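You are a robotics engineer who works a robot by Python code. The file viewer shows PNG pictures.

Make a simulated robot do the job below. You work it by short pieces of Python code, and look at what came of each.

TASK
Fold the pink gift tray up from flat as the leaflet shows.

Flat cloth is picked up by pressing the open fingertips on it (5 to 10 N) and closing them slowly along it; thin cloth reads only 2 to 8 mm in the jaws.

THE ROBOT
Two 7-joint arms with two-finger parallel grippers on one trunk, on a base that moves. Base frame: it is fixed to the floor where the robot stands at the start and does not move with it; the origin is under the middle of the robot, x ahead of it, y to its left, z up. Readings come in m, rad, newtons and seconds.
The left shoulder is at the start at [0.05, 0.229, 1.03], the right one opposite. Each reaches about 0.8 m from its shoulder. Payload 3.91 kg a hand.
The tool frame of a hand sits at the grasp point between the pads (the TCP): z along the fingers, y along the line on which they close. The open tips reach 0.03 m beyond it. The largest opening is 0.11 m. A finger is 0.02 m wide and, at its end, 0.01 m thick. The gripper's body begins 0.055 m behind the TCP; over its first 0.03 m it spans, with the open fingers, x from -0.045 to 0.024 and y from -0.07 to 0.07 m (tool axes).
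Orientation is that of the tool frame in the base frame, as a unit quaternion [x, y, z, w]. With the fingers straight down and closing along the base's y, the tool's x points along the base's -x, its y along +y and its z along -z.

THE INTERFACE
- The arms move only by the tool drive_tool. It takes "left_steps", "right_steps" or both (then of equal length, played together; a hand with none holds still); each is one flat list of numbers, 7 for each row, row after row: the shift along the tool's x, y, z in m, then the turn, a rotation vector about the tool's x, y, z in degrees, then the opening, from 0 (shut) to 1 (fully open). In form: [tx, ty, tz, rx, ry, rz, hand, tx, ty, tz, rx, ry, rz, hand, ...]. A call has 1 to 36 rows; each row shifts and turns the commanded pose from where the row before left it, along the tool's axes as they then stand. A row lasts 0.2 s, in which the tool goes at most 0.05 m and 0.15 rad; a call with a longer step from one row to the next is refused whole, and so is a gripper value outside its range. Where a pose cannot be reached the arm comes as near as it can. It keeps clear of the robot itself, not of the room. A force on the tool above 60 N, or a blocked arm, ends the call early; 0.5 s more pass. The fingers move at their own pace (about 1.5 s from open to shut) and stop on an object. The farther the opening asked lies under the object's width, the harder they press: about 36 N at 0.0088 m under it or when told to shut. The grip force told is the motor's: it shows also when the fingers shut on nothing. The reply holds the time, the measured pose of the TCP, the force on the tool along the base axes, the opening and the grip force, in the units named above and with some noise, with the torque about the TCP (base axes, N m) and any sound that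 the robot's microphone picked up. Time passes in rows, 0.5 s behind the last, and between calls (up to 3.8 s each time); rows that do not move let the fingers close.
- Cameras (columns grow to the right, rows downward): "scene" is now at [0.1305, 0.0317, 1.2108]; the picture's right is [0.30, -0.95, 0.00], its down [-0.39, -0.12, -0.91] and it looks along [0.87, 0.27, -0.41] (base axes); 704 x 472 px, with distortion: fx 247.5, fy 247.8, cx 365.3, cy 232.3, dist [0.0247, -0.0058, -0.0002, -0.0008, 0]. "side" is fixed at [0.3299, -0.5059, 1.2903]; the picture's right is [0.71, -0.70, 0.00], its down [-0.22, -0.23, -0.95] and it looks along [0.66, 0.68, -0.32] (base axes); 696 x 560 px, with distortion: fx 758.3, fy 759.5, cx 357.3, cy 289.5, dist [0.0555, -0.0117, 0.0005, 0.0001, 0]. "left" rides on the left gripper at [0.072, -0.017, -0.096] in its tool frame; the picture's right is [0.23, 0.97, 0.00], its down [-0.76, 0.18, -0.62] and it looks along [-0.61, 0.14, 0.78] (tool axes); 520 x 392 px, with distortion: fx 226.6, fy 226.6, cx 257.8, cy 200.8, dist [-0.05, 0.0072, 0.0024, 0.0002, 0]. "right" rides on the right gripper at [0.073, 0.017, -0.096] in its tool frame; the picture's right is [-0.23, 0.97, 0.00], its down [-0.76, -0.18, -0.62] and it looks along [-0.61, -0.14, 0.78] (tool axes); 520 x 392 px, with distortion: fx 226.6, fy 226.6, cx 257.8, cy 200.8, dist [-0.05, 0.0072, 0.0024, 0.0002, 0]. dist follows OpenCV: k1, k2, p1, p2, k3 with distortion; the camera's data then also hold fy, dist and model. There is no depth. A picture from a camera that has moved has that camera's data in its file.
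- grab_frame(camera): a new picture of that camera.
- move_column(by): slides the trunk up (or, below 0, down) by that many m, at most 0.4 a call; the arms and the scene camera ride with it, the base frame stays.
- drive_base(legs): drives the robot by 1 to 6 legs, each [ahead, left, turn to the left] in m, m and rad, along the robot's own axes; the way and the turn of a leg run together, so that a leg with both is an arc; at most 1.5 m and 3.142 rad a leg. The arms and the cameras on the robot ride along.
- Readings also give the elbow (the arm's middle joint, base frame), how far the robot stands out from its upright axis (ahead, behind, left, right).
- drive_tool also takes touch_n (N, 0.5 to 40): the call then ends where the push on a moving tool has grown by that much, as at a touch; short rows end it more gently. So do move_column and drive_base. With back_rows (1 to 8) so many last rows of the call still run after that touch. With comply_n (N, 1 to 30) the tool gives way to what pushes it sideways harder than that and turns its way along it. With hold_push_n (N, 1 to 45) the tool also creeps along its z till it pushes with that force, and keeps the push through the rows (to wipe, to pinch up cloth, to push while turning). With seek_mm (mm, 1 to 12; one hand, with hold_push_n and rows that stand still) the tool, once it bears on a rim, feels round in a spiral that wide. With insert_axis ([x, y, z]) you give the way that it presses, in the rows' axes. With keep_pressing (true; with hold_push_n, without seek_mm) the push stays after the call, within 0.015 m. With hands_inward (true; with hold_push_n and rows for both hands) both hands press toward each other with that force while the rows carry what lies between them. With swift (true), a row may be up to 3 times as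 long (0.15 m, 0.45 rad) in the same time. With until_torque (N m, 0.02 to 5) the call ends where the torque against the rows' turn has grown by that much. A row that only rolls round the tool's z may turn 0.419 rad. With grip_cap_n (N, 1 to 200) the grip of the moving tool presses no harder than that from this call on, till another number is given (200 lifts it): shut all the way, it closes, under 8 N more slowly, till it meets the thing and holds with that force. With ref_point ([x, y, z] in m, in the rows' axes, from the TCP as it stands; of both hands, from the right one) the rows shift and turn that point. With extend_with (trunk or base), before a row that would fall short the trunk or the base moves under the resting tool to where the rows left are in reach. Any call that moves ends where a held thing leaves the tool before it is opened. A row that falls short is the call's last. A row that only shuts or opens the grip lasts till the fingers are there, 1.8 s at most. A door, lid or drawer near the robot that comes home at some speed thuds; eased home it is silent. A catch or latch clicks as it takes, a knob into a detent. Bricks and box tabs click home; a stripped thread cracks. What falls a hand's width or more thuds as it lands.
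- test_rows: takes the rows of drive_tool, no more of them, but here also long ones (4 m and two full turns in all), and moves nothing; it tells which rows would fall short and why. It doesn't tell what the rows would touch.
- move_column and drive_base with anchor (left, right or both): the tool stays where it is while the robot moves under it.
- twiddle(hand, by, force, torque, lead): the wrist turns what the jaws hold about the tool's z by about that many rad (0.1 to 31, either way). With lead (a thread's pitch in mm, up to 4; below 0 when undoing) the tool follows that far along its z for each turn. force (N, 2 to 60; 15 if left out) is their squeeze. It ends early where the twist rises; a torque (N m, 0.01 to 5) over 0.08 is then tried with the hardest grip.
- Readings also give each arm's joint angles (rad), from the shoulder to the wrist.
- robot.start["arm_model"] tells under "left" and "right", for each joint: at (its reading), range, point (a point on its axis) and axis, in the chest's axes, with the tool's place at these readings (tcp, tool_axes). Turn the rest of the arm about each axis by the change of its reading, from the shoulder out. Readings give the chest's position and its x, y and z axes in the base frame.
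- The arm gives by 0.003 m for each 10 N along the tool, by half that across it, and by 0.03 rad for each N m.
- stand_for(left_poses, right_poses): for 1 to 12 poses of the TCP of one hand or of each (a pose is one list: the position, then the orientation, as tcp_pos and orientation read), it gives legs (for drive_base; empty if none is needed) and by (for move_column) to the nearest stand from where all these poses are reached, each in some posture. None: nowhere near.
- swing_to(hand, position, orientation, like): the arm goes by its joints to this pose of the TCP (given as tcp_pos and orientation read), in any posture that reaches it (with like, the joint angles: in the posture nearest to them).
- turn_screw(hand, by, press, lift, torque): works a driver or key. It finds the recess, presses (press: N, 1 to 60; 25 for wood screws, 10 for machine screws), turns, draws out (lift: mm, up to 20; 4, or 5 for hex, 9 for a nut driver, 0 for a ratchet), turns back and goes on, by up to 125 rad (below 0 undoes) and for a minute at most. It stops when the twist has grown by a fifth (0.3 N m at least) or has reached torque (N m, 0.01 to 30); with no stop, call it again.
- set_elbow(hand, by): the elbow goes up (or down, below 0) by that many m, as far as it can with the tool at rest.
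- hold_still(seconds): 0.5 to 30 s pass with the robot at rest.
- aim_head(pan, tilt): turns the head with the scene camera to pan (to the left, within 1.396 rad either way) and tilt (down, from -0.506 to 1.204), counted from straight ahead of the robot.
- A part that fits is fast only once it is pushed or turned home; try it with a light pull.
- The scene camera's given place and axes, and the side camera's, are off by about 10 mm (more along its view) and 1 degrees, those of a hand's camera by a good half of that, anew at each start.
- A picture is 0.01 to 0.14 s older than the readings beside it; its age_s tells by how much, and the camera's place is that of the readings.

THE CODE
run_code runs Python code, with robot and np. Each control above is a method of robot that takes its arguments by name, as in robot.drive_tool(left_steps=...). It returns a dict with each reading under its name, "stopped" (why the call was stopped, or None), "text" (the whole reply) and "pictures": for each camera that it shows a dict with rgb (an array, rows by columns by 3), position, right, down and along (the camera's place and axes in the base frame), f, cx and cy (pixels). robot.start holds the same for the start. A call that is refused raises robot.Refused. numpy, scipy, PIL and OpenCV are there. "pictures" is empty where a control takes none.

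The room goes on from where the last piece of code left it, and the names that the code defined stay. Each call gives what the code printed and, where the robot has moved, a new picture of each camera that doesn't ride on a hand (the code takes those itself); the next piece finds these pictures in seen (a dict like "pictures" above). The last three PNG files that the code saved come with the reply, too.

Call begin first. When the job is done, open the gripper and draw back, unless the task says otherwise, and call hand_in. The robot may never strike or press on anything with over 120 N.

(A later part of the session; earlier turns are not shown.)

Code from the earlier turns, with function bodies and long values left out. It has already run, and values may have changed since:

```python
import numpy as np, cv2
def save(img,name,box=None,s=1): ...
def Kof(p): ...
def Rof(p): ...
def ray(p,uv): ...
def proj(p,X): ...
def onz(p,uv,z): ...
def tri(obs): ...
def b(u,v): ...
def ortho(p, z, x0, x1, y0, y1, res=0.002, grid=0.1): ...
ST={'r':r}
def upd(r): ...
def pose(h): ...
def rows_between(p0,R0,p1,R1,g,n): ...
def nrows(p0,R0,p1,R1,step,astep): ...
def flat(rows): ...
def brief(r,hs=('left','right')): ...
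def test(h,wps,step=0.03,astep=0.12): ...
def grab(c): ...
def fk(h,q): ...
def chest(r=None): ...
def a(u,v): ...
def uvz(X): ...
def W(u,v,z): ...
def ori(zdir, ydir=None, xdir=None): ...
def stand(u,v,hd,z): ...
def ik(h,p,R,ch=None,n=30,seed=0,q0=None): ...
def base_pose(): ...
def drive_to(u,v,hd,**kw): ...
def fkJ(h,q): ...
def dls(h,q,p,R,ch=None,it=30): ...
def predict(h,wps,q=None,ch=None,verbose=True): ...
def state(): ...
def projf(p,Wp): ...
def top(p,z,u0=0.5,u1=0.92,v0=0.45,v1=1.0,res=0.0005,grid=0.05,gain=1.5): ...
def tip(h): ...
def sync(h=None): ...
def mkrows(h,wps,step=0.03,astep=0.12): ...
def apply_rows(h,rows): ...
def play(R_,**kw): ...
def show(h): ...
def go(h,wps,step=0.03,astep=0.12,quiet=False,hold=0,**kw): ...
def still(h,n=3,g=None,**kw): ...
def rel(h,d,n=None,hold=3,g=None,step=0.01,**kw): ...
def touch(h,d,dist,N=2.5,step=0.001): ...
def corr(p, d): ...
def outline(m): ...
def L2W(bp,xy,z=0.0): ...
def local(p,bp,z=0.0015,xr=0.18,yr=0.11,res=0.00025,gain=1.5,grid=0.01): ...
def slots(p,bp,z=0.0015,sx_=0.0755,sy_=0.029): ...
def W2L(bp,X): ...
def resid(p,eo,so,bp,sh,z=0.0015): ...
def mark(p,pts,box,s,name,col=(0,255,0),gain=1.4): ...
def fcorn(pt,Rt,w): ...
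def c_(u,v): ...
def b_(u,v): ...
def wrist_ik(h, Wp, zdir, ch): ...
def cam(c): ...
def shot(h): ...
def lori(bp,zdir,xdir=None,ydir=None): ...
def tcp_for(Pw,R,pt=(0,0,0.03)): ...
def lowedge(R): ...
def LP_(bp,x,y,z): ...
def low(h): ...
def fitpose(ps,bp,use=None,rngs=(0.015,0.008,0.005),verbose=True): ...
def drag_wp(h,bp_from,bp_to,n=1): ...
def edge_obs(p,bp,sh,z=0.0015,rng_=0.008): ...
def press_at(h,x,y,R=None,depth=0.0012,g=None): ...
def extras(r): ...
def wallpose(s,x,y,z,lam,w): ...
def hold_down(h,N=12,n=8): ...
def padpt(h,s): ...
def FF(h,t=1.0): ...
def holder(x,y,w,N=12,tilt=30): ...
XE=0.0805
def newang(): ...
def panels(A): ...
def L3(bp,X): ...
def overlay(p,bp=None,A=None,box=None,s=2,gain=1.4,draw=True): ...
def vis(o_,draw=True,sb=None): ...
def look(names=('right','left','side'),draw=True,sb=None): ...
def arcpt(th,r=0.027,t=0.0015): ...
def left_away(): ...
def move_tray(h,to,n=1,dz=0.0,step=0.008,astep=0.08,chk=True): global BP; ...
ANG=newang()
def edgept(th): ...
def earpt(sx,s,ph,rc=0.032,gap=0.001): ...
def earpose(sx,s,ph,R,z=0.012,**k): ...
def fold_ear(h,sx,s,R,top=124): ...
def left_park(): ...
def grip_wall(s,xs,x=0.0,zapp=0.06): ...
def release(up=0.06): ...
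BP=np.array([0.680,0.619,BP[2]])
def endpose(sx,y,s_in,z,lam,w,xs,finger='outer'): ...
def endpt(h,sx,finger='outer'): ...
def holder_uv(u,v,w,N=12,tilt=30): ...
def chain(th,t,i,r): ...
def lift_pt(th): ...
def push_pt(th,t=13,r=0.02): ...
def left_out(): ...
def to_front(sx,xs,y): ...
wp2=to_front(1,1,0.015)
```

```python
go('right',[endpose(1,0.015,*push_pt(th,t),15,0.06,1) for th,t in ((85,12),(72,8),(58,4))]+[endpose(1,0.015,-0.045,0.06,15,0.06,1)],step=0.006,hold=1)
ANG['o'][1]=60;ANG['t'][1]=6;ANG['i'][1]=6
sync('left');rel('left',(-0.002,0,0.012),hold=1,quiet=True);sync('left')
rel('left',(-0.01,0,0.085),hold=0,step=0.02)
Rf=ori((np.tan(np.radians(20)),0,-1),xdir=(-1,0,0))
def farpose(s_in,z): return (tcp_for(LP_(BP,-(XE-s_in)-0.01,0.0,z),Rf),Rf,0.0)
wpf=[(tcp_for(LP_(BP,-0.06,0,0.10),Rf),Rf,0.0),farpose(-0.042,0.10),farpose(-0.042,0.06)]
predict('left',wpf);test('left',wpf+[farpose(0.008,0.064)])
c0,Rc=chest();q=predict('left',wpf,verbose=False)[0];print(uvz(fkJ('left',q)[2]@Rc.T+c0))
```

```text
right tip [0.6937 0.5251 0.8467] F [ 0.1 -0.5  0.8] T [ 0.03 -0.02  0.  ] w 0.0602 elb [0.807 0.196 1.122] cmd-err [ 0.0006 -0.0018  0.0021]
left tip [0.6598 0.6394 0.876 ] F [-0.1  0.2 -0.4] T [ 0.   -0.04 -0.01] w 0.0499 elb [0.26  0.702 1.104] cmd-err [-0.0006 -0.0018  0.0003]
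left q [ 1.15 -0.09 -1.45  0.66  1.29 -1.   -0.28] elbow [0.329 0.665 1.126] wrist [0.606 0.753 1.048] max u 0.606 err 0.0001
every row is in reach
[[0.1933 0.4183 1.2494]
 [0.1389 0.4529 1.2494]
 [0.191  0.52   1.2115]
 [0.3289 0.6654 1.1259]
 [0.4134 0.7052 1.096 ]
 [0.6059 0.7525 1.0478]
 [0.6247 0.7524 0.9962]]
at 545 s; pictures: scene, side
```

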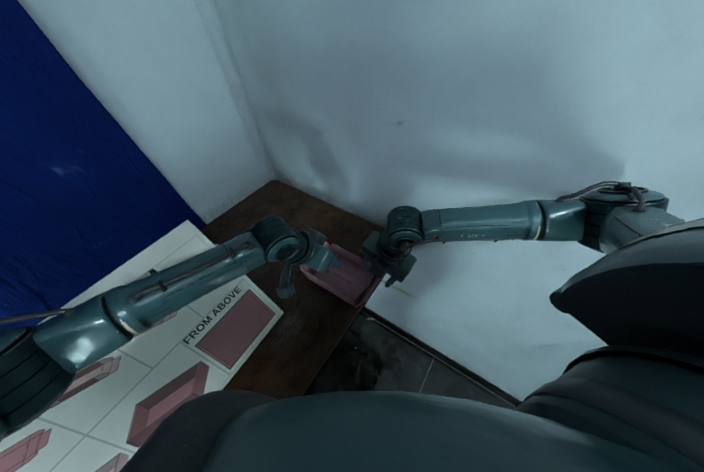

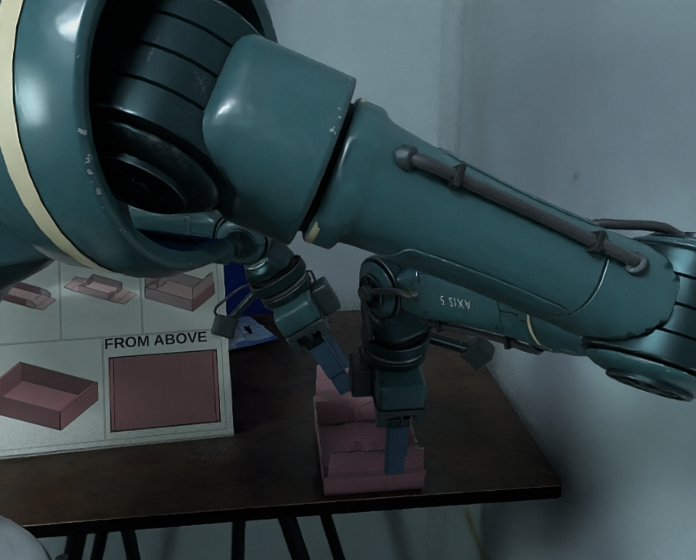

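```python
def go2(wl,wr,hold=0,**kw):
    # equal numbers of waypoints, each with explicit row count in w[3]
    rl,gl=mkrows('left',wl);rr,gr=mkrows('right',wr);assert len(rl)==len(rr)
    r=play({'left':rl+[[0,0,0,0,0,0,gl]]*hold,'right':rr+[[0,0,0,0,0,0,gr]]*hold},**kw);show('left');show('right');return r
go('right',[endpose(1,0.0,-0.048,0.058,15,0.04,1)],step=0.005,hold=2)
go('left',wpf[:2],step=0.02,hold=1);go('left',wpf[2:],step=0.012,hold=1)
ths=[(60,6),(66,9),(72,12),(78,13),(84,13),(90,14)]
wl=[];wr=[]
for k,(th,t) in enumerate(ths):
    s_,z_=push_pt(th,t)
    if k==0: s_-=0.005
    wl.append(farpose(s_,z_)+(3,));wr.append(endpose(1,0.0,s_,z_,15,0.04,1)+(3,))
go2(wl,wr,hold=6)
for sx in(1,-1): ANG['o'][sx]=90;ANG['t'][sx]=14;ANG['i'][sx]=14
o_=look(sb=(250,330,530,560))
```

```text
right tip [0.6803 0.5122 0.8422] F [-1.2 -0.1 -0.3] T [ 0.01 -0.07  0.02] w 0.0401 elb [0.809 0.19  1.12 ] cmd-err [-0.0011 -0.0015  0.0021]
left tip [0.6819 0.7541 0.8803] F [-0.2 -0.2  0. ] T [ 0.01 -0.01 -0.01] w 0.0 elb [0.32  0.681 1.141] cmd-err [-0.0007 -0.0018  0.0008]
left tip [0.6794 0.7548 0.8413] F [-0.4  0.2 -0.1] T [0.02 0.01 0.  ] w 0.0 elb [0.327 0.663 1.125] cmd-err [ 0.0018 -0.0024 -0.0002]
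left tip [0.6808 0.7033 0.8469] F [-0.6  1.   0.2] T [ 0.05 -0.01  0.03] w 0.0 elb [0.313 0.675 1.122] cmd-err [-0.0001 -0.0024 -0.0016]
right tip [0.6804 0.5687 0.8476] F [ 0.4 -0.8  0.4] T [-0.02  0.01  0.02] w 0.04 elb [0.799 0.242 1.104] cmd-err [-0.0007 -0.0006  0.0028]
at 555 s; pictures: scene, side, a.png, b.png
```

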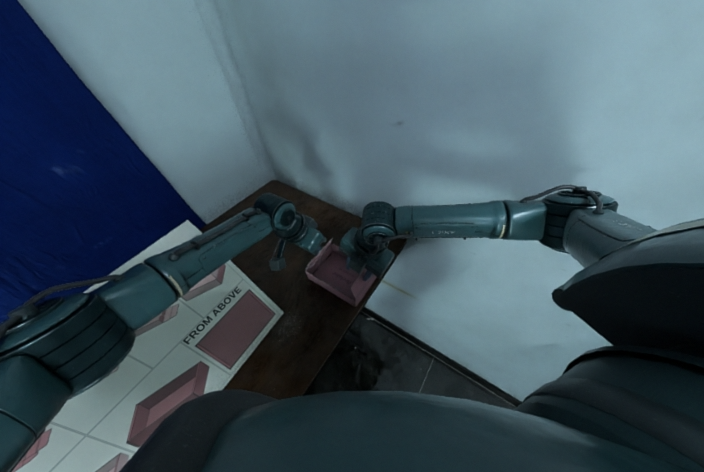

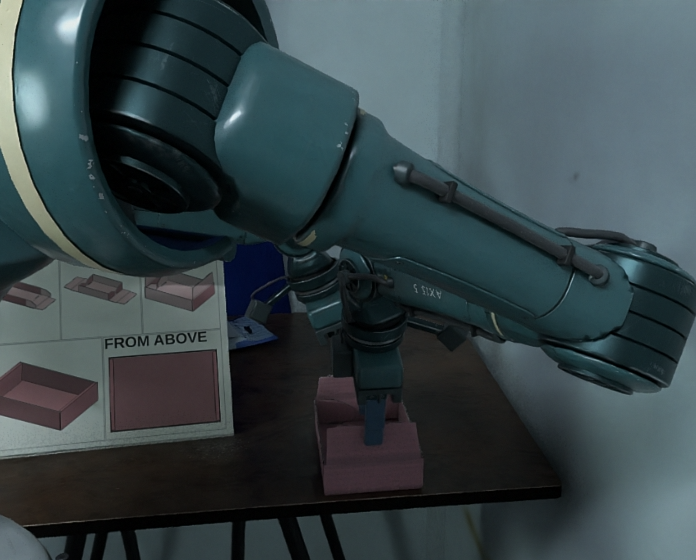

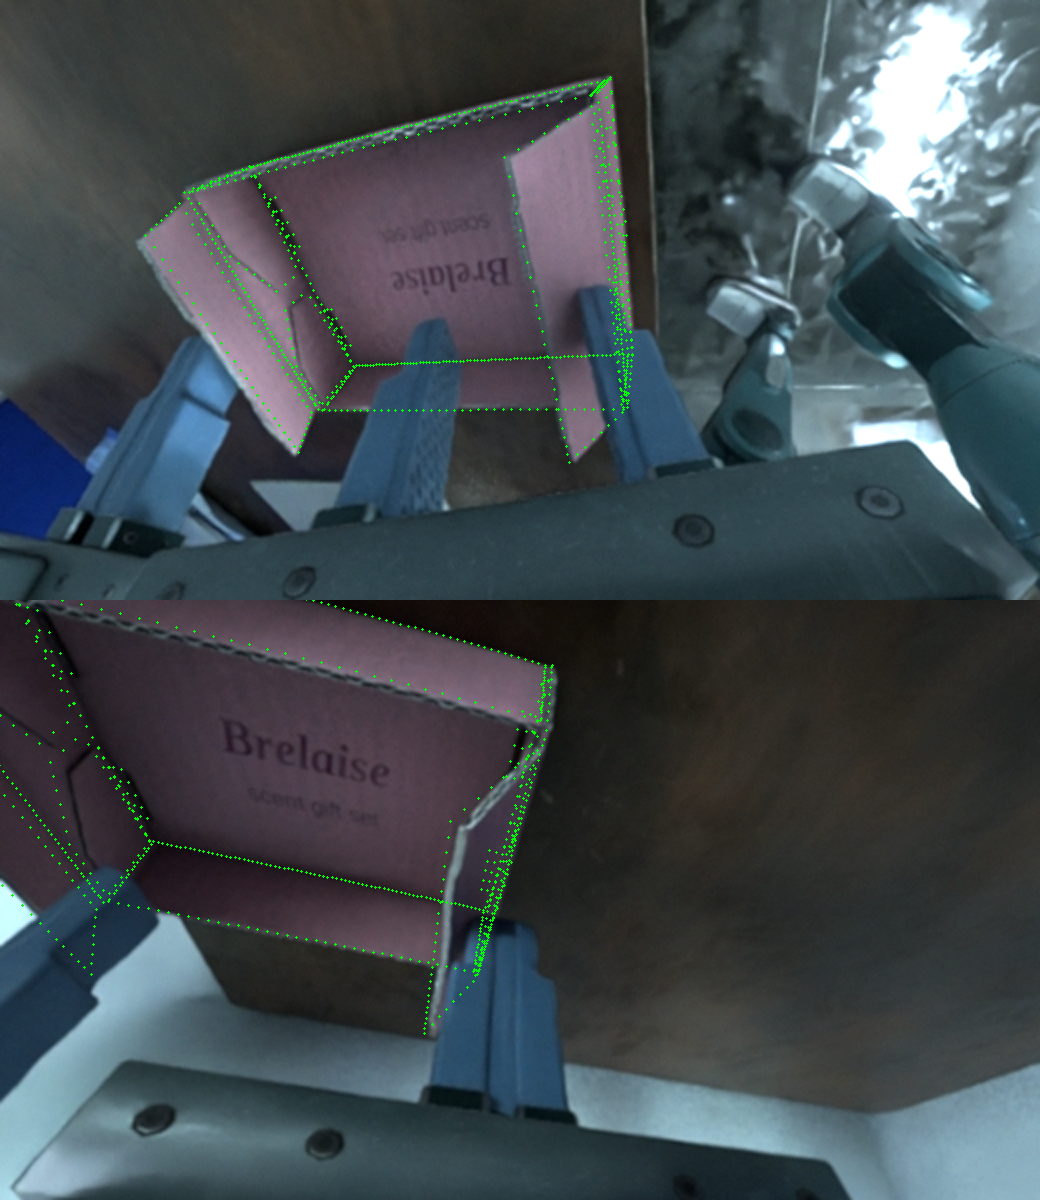

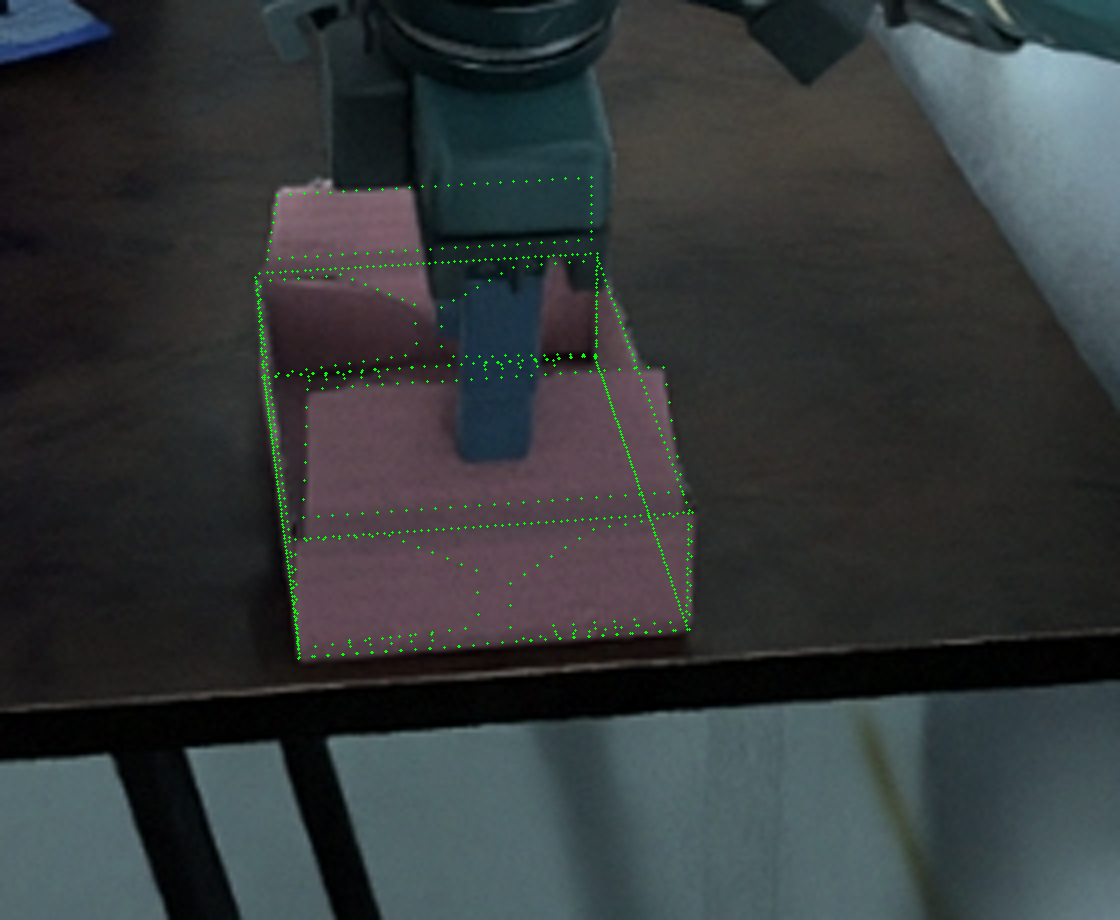

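```python
upd(robot.hold_still(seconds=1.0))
wl=[];wr=[]
for k,(th,t) in enumerate(ths[::-1][1:]+[(52,4)]):
    s_,z_=push_pt(th,t);wl.append(farpose(s_,z_)+(2,));wr.append(endpose(1,0.0,s_,z_,15,0.04,1)+(2,))
go2(wl,wr,hold=1)
for sx in(1,-1): ANG['o'][sx]=61;ANG['t'][sx]=6;ANG['i'][sx]=6
go('left',[farpose(-0.04,0.10),(tcp_for(LP_(BP,-0.04,-0.02,0.105),Rf),Rf,0.45)],step=0.02,hold=0)
YR=0.022
go('right',[endpose(1,0.0,-0.045,0.10,10,0.04,1),endpose(1,YR,-0.052,0.10,0,0.03,1,'inner')],step=0.015,hold=1)
holder_uv(0.658,0.649,0.05,N=14)
go('right',[endpose(1,YR,-0.052,0.062,0,0.03,1,'inner')],step=0.01,hold=2)
o_=look(sb=(250,330,530,560))
```

```text
left tip [0.6814 0.7494 0.8358] F [ 0.2  1.1 -0.3] T [-0.01 -0.01 -0.02] w 0.0 elb [0.329 0.661 1.121] cmd-err [-0.0002 -0.0006 -0.0013]
right tip [0.6809 0.5194 0.8378] F [-1.5 -0.3 -0.4] T [-0.01  0.01  0.01] w 0.0401 elb [0.804 0.2   1.113] cmd-err [-0.0016  0.0009  0.0018]
left tip [0.6629 0.6609 0.8861] F [0.7 1.1 0.3] T [ 0.03 -0.02  0.01] w 0.0491 elb [0.292 0.698 1.13 ] cmd-err [-0.0025 -0.0007 -0.    ]
right tip [0.7002 0.473  0.8782] F [ 0.3 -0.4  0.8] T [-0.01 -0.01  0.  ] w 0.0298 elb [0.816 0.2   1.139] cmd-err [ 0.0006 -0.0008  0.0029]
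left q [ 1.04  0.13 -1.56  1.27  0.95 -0.86  0.25] elbow [0.267 0.688 1.092] wrist [0.557 0.649 1.022] max u 0.562 err 0.0000
  ! ["stopped in row 9 (left hand): the force on the tool changed by as much as was asked; the commanded pose now lies on the row's line, as far along as the tool got"]
left tip [0.6666 0.6522 0.7875] F [-0.2 -0.3  0.2] T [ 0.03  0.02 -0.01] w 0.0493 elb [0.272 0.673 1.075] cmd-err [0. 0. 0.]
left tip [0.667  0.6524 0.7871] F [-5.7 -0.9 15.3] T [0.01 0.04 0.01] w 0.0494 elb [0.274 0.672 1.071] cmd-err [0. 0. 0.]
right tip [0.7019 0.4747 0.8416] F [-0.1  0.6 -0.2] T [ 0.02 -0.01 -0.02] w 0.0298 elb [0.809 0.203 1.12 ] cmd-err [-0.0011 -0.0024  0.0015]
at 574 s; pictures: scene, side, a.png, b.png
```

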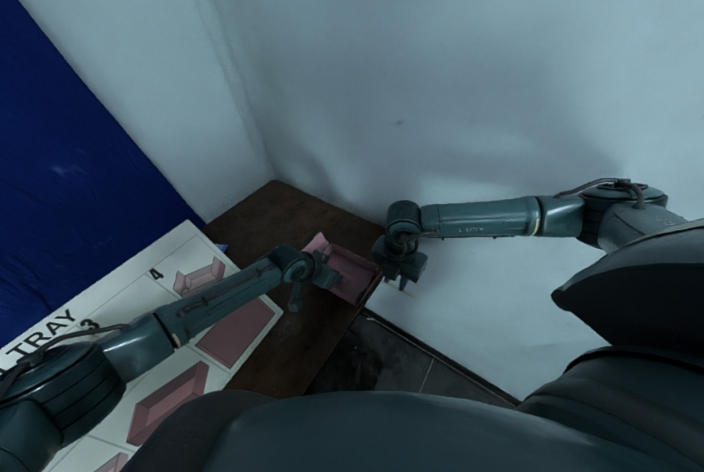

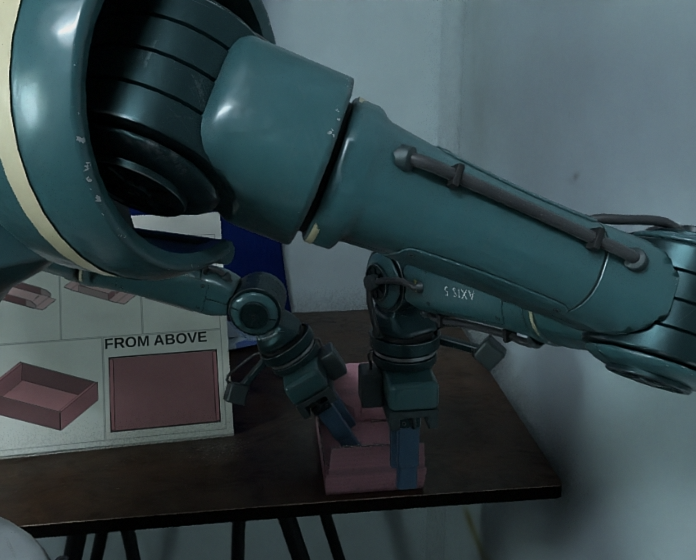

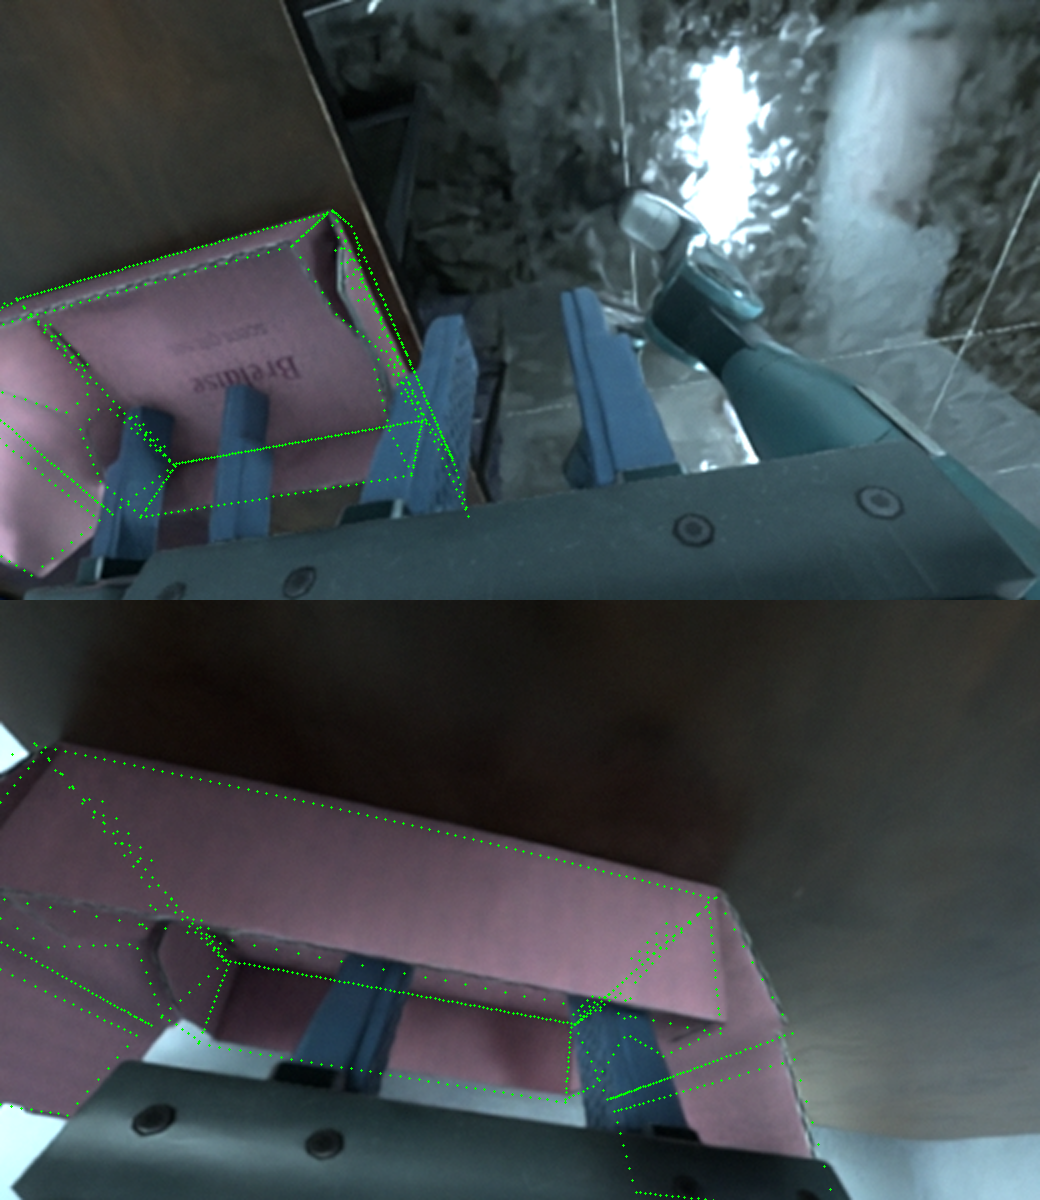

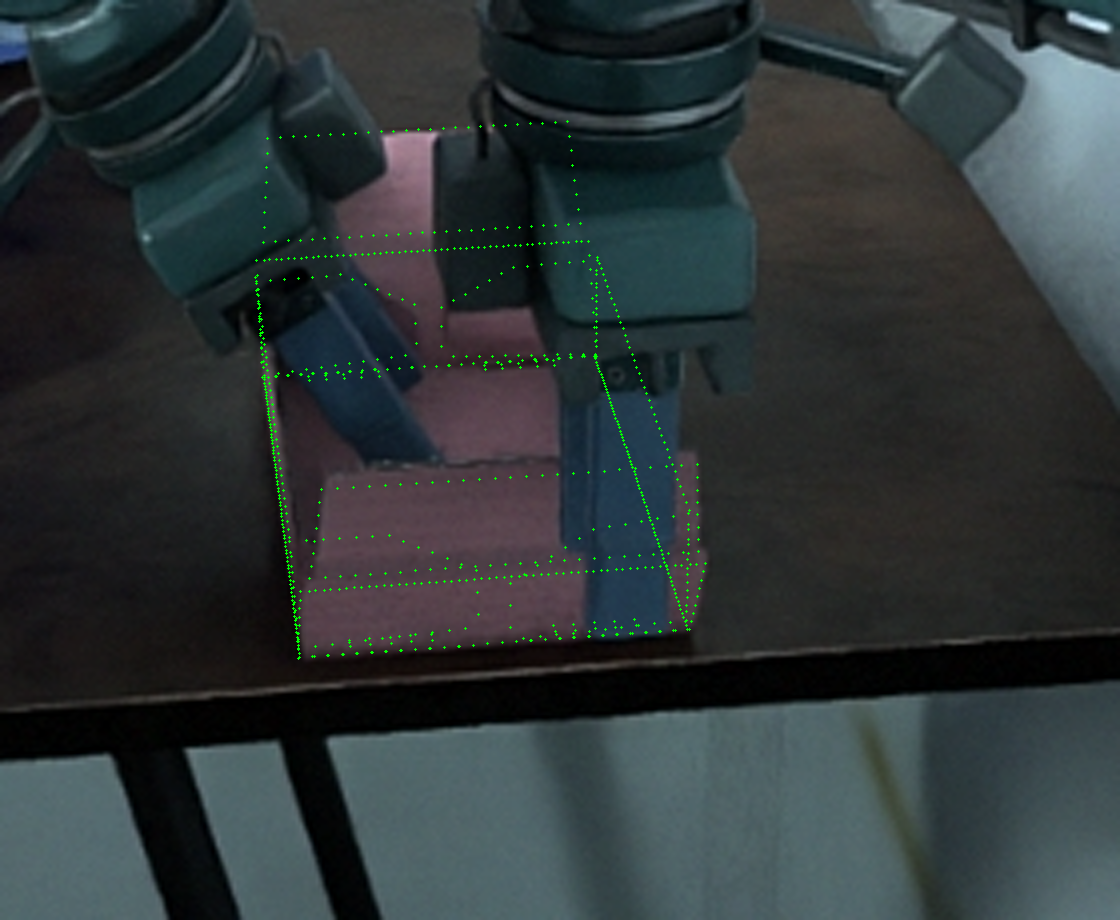

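```python
BP=BP+np.array([0.001,0.0008,0])
def roll_pt(th,be,r=0.027):
    t=min(90,be*0.6);i=be-t;s_,z_=chain(th,t,i,r);a3=np.radians(th+be)
    return s_-0.0015*np.sin(a3),z_-0.0015*np.cos(a3)
seq=[(62,14),(70,20),(78,24),(86,26),(90,30),(90,42),(90,54),(90,66),(90,78),(90,88)]
pts_=[roll_pt(*a_) for a_ in seq];print(np.round(pts_,4))
def roll1(sx,xs,y):
    wp=[endpose(sx,y,s_-0.010,z_,0,0.03,xs,'inner') for s_,z_ in pts_]
    go('right',wp[:6],step=0.003,hold=4);print(endpt('right',sx,'inner'))
    go('right',wp[6:],step=0.002,hold=6);print(endpt('right',sx,'inner'))
test('right',[endpose(1,YR,0.023,0.044,0,0.03,1,'inner'),endpose(1,YR,0.01,0.012,0,0.012,1,'inner')])
roll1(1,1,YR)
ANG['o'][1]=90;ANG['t'][1]=53;ANG['i'][1]=35
o_=look(sb=(250,330,530,560));save(overlay(o_['right'],box=(130,20,390,260),s=4,draw=False),'c.png')
```

```text
[[-0.0281  0.067 ]
 [-0.0155  0.0706]
 [-0.0036  0.0719]
 [ 0.0072  0.0714]
 [ 0.0141  0.0698]
 [ 0.0195  0.0665]
 [ 0.0242  0.0621]
 [ 0.0279  0.057 ]
 [ 0.0305  0.0512]
 [ 0.0317  0.0461]]
every row is in reach
right tip [0.7011 0.5357 0.8448] F [ 0.8 -1.8  0.3] T [-0.04 -0.03 -0.03] w 0.0291 elb [0.799 0.258 1.108] cmd-err [ 0.0012 -0.0012  0.0028]
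[0.0101 0.0637 0.0208]
right tip [0.702  0.549  0.8254] F [-0.   0.5  2. ] T [ 0.04  0.01 -0.01] w 0.0298 elb [0.792 0.268 1.101] cmd-err [ 0.0005 -0.0023  0.0018]
[0.0238 0.0443 0.0216]
at 585 s; pictures: scene, side, a.png, b.png, c.png
```

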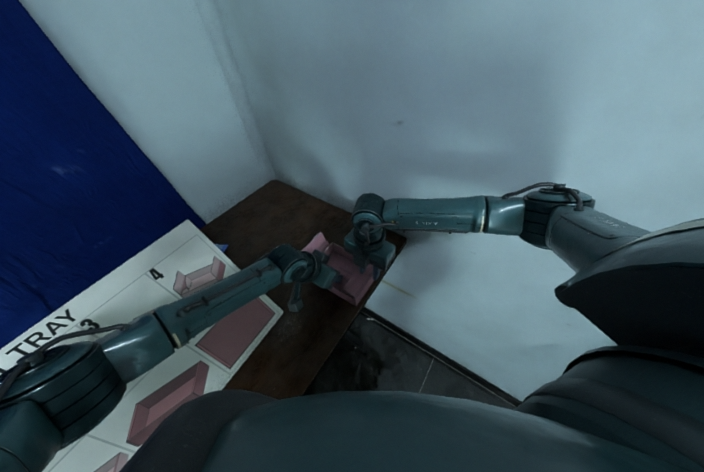

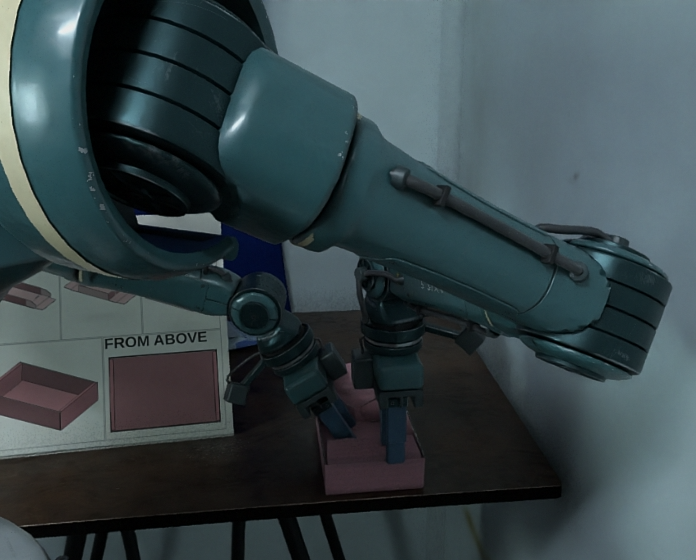

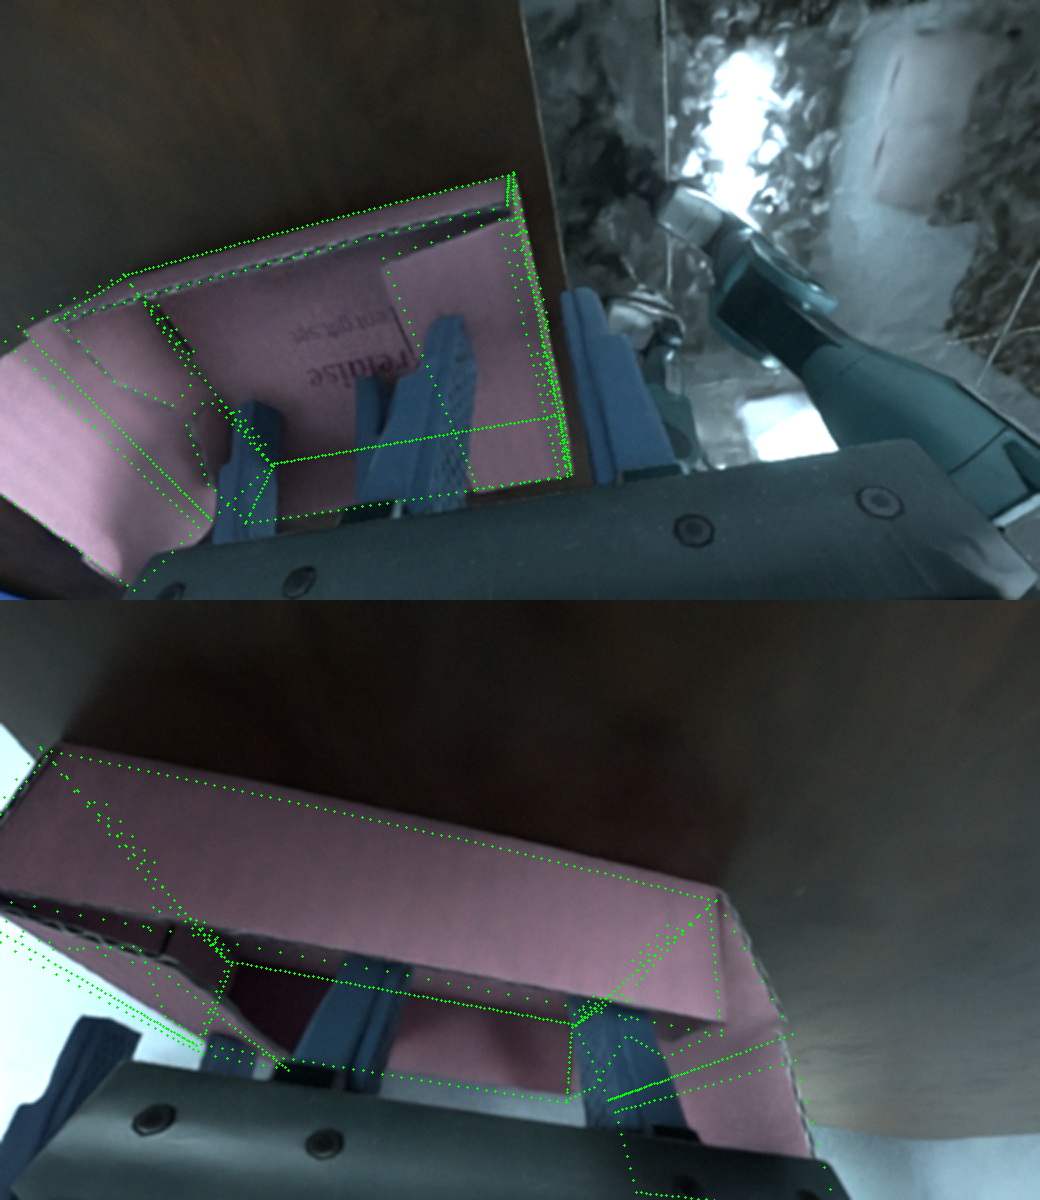

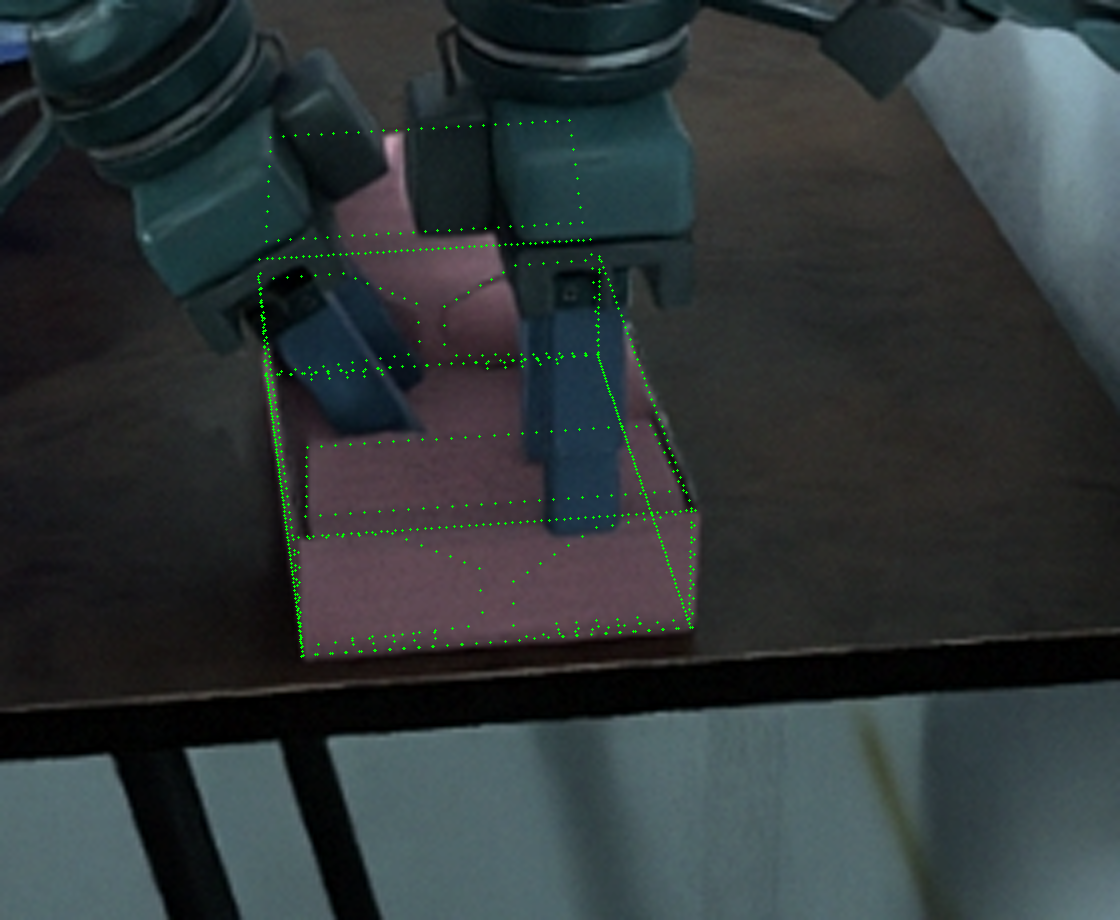

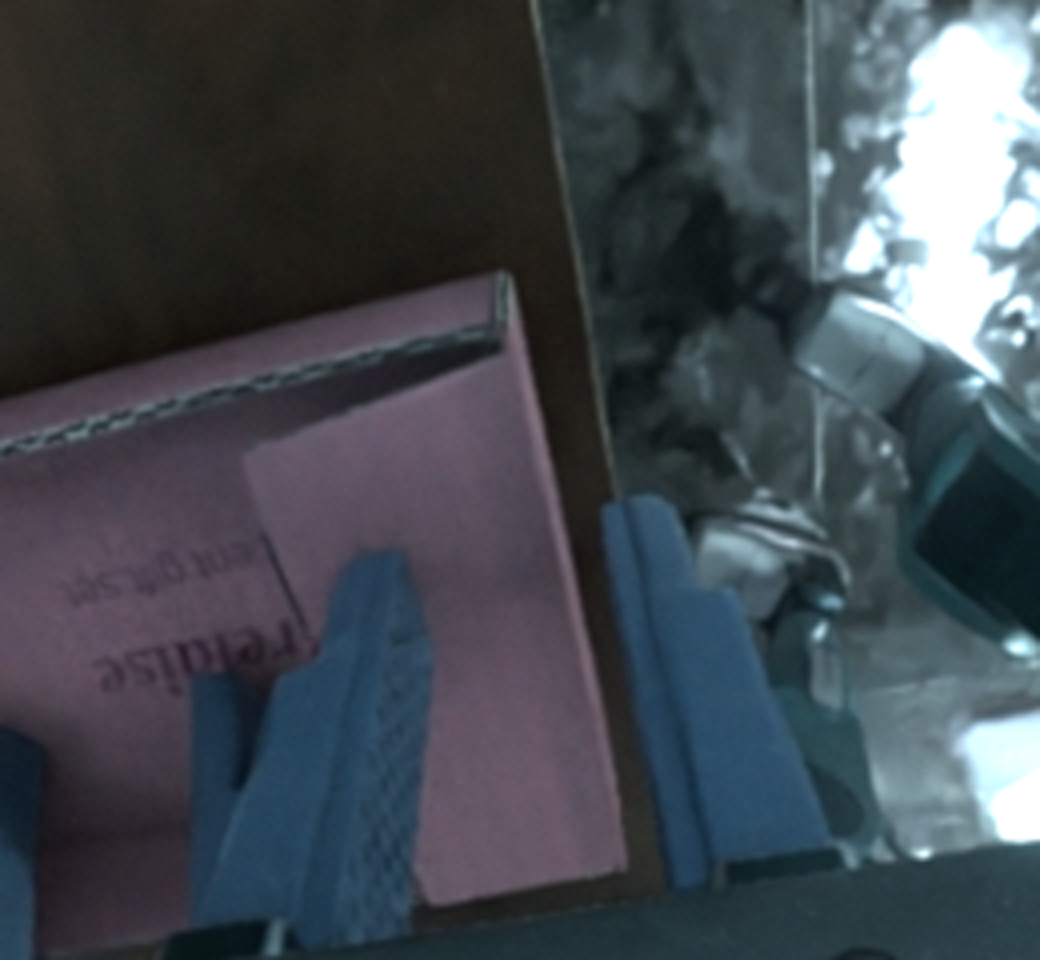

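```python
def roll_step(sx,xs,y,p,zt,w,n=4):
    e=endpose(sx,y,p,zt,0,w,xs,'inner')
    go('right',[e+(n,)],hold=4);print('   inner',endpt('right',sx,'inner'),'outer',endpt('right',sx,'outer')[0].round(4),'gf',ST['r']['right_grasp_force'])
for st in [(0.0225,0.039,0.030),(0.0225,0.034,0.030),(0.022,0.029,0.026),(0.0185,0.023,0.0215)]: roll_step(1,1,YR,*st)
ANG['t'][1]=85;ANG['i'][1]=58
o_=look(sb=(250,330,530,560));save(overlay(o_['right'],box=(130,20,390,260),s=4,draw=False),'c.png')
```

```text
right tip [0.7026 0.5495 0.8179] F [ 0.8 -1.4  0.8] T [-0.03 -0.03 -0.06] w 0.0293 elb [0.79  0.269 1.099] cmd-err [-0.0002 -0.0019  0.0022]
   inner [0.024  0.0368 0.0222] outer -0.0053 gf 0.0
right tip [0.7018 0.5491 0.8145] F [-0.3  0.1  1.7] T [0.04 0.01 0.02] w 0.0296 elb [0.788 0.265 1.096] cmd-err [ 0.0007 -0.0016  0.0006]
   inner [0.0238 0.0334 0.0214] outer -0.0058 gf 0.4
right tip [0.704  0.55   0.8072] F [-0.7  0.9  1.1] T [0.03 0.02 0.03] w 0.0256 elb [0.79  0.271 1.092] cmd-err [-0.0016 -0.0009  0.0029]
   inner [0.0227 0.0261 0.0236] outer -0.0029 gf 0.2
right tip [0.7026 0.5488 0.8013] F [-1.8  2.   0.4] T [0.08 0.02 0.04] w 0.0218 elb [0.787 0.268 1.09 ] cmd-err [-0.0001 -0.0008  0.0028]
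   inner [0.0195 0.0202 0.0222] outer -0.0023 gf 0.4
at 592 s; pictures: scene, side, a.png, b.png, c.png
```

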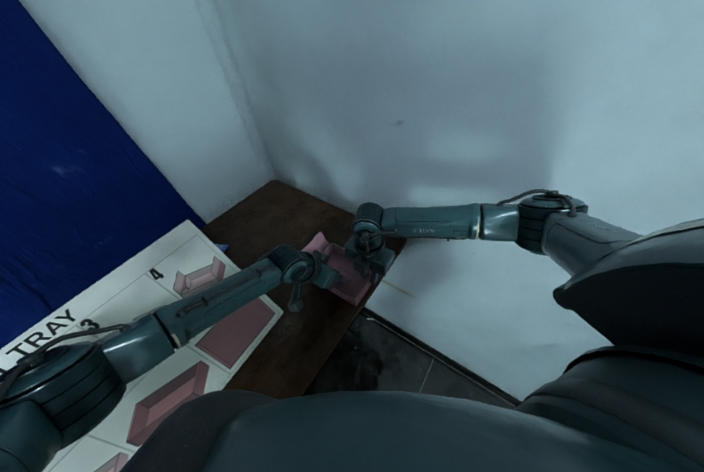

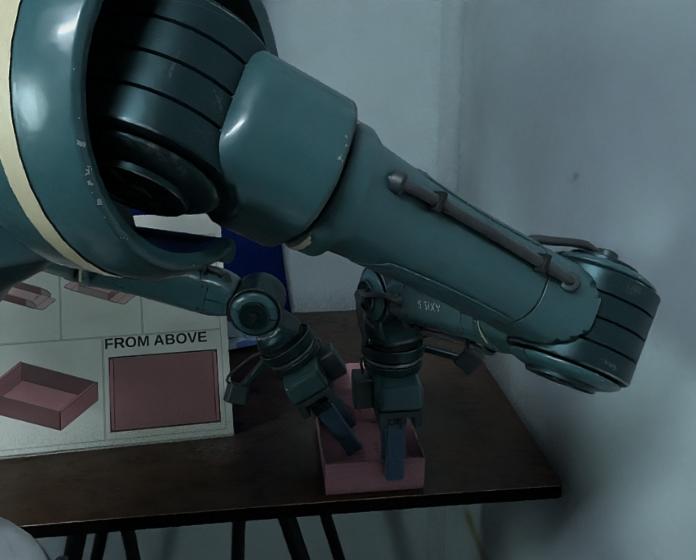

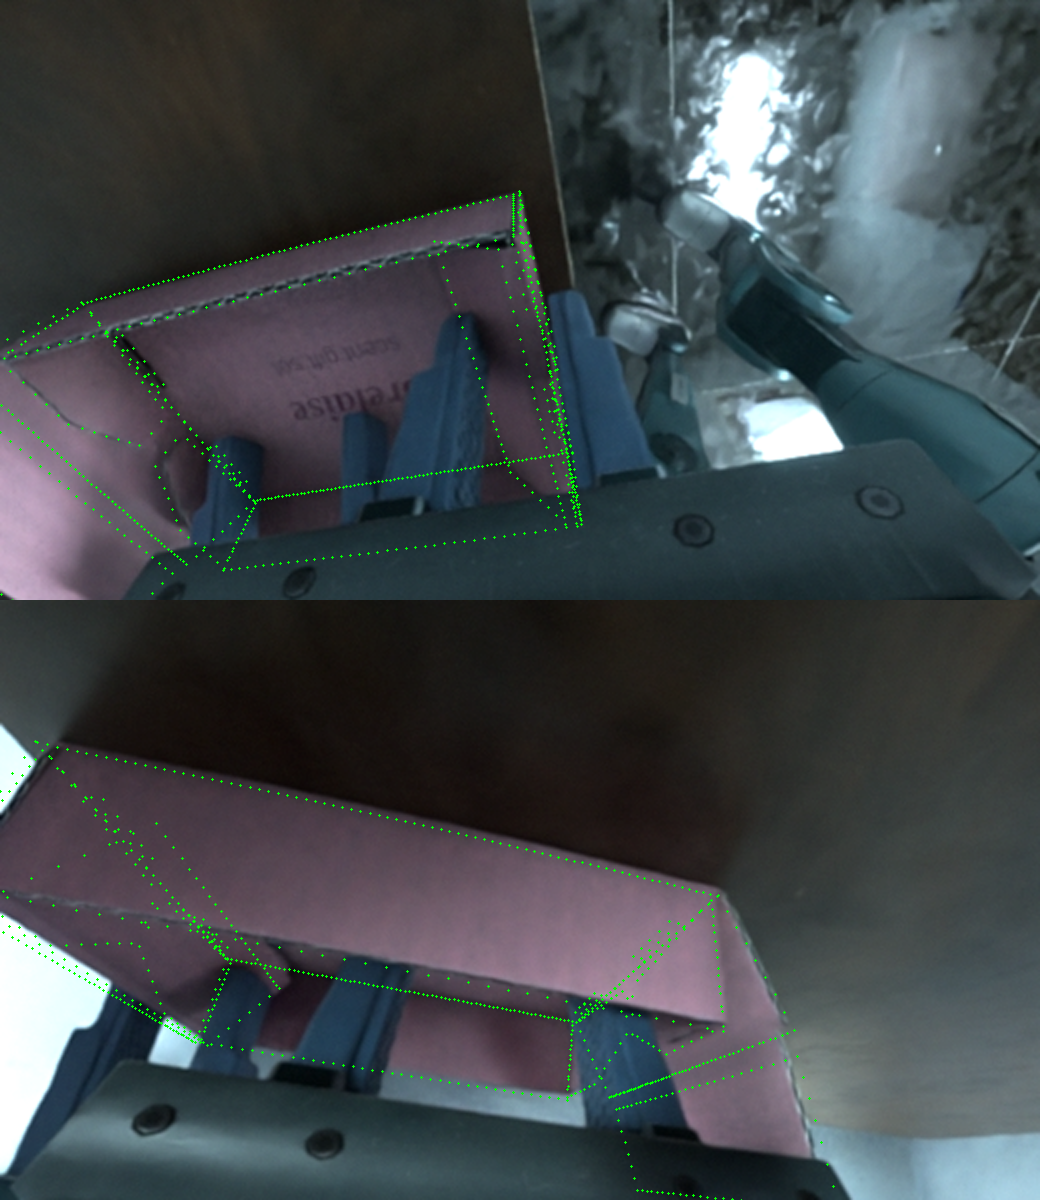

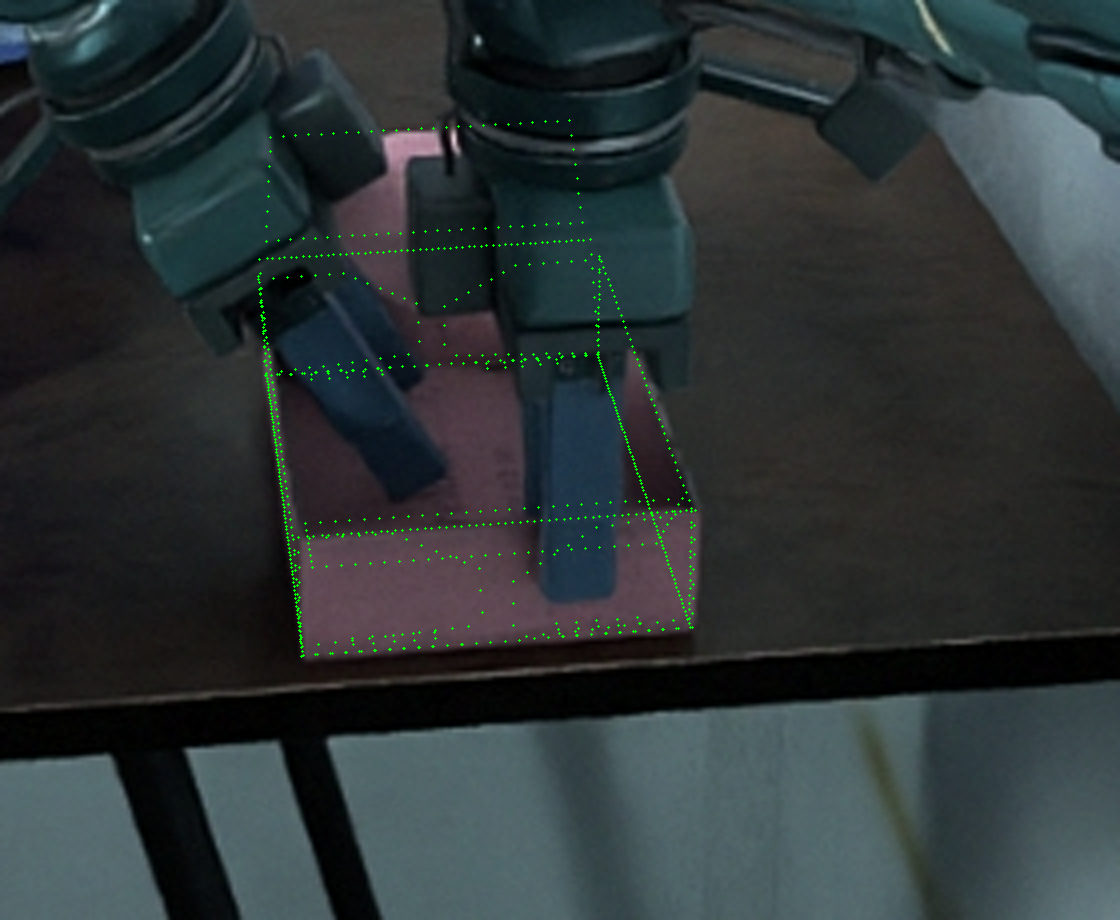

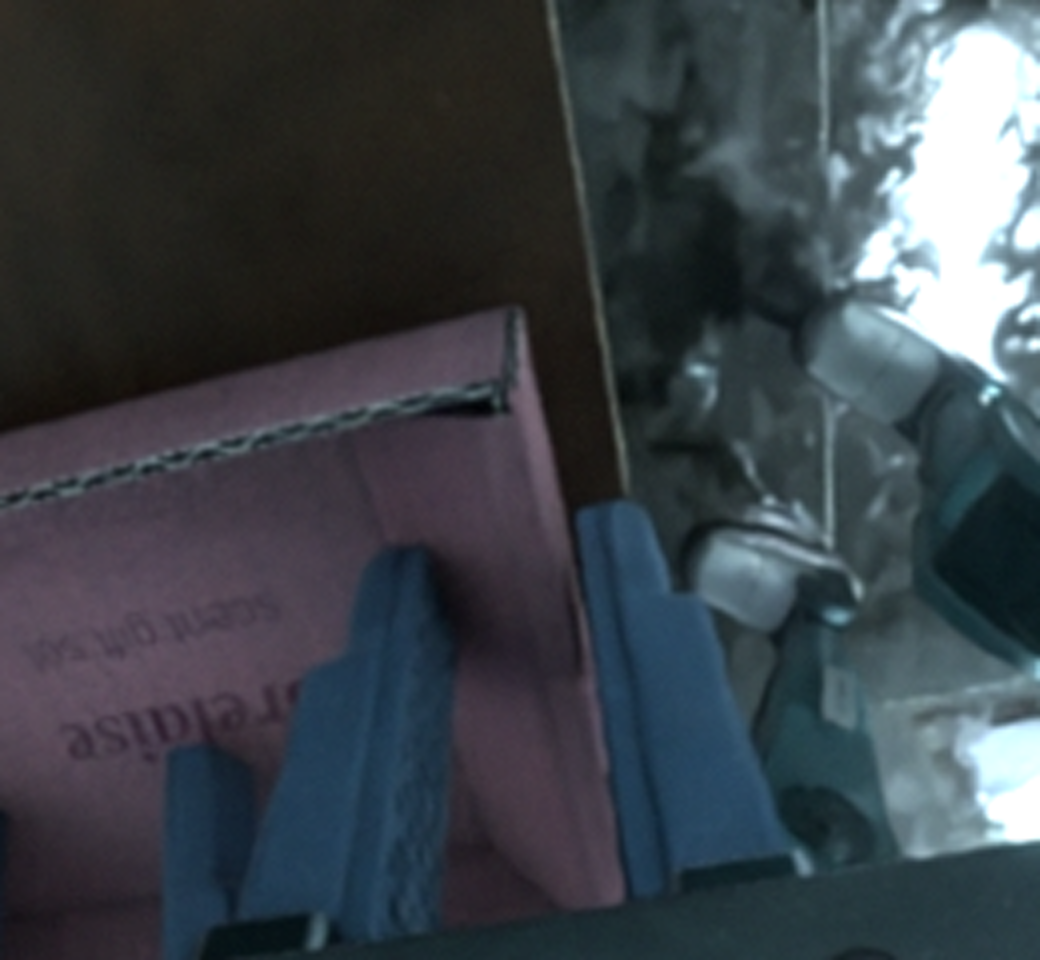

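```python
for st in [(0.0137,0.019,0.0165),(0.009,0.016,0.0115)]: roll_step(1,1,YR,*st)
o1=look(names=('right',));save(overlay(o1['right'],box=(130,20,390,260),s=4,draw=False),'c.png')
roll_step(1,1,YR,0.005,0.015,0.007)
ANG['t'][1]=90;ANG['i'][1]=90
o_=look(sb=(250,330,530,560));save(np.hstack([overlay(o['right'],box=(180,40,340,260),s=4,draw=False) for o in (o1,o_)]),'c.png')
```

```text
right tip [0.7026 0.5473 0.7977] F [0.1 2.4 1.5] T [ 0.07 -0.01 -0.01] w 0.017 elb [0.786 0.269 1.09 ] cmd-err [-0.0001 -0.0017  0.0024]
   inner [0.0157 0.0166 0.0223] outer -0.0013 gf 0.8
right tip [0.7026 0.5469 0.7978] F [0.8 2.2 7.3] T [ 0.15 -0.05  0.  ] w 0.0139 elb [0.785 0.263 1.092] cmd-err [-0.0003 -0.0034 -0.0007]
   inner [0.0138 0.0167 0.0222] outer -0.0001 gf 8.2
right tip [0.7027 0.5476 0.7982] F [-1.6  4.2  8. ] T [ 0.25 -0.08 -0.01] w 0.0134 elb [0.787 0.265 1.089] cmd-err [-0.0004 -0.0056 -0.0021]
   inner [0.0141 0.0172 0.0223] outer 0.0007 gf 12.0
at 599 s; pictures: scene, side, a.png, b.png, c.png
```

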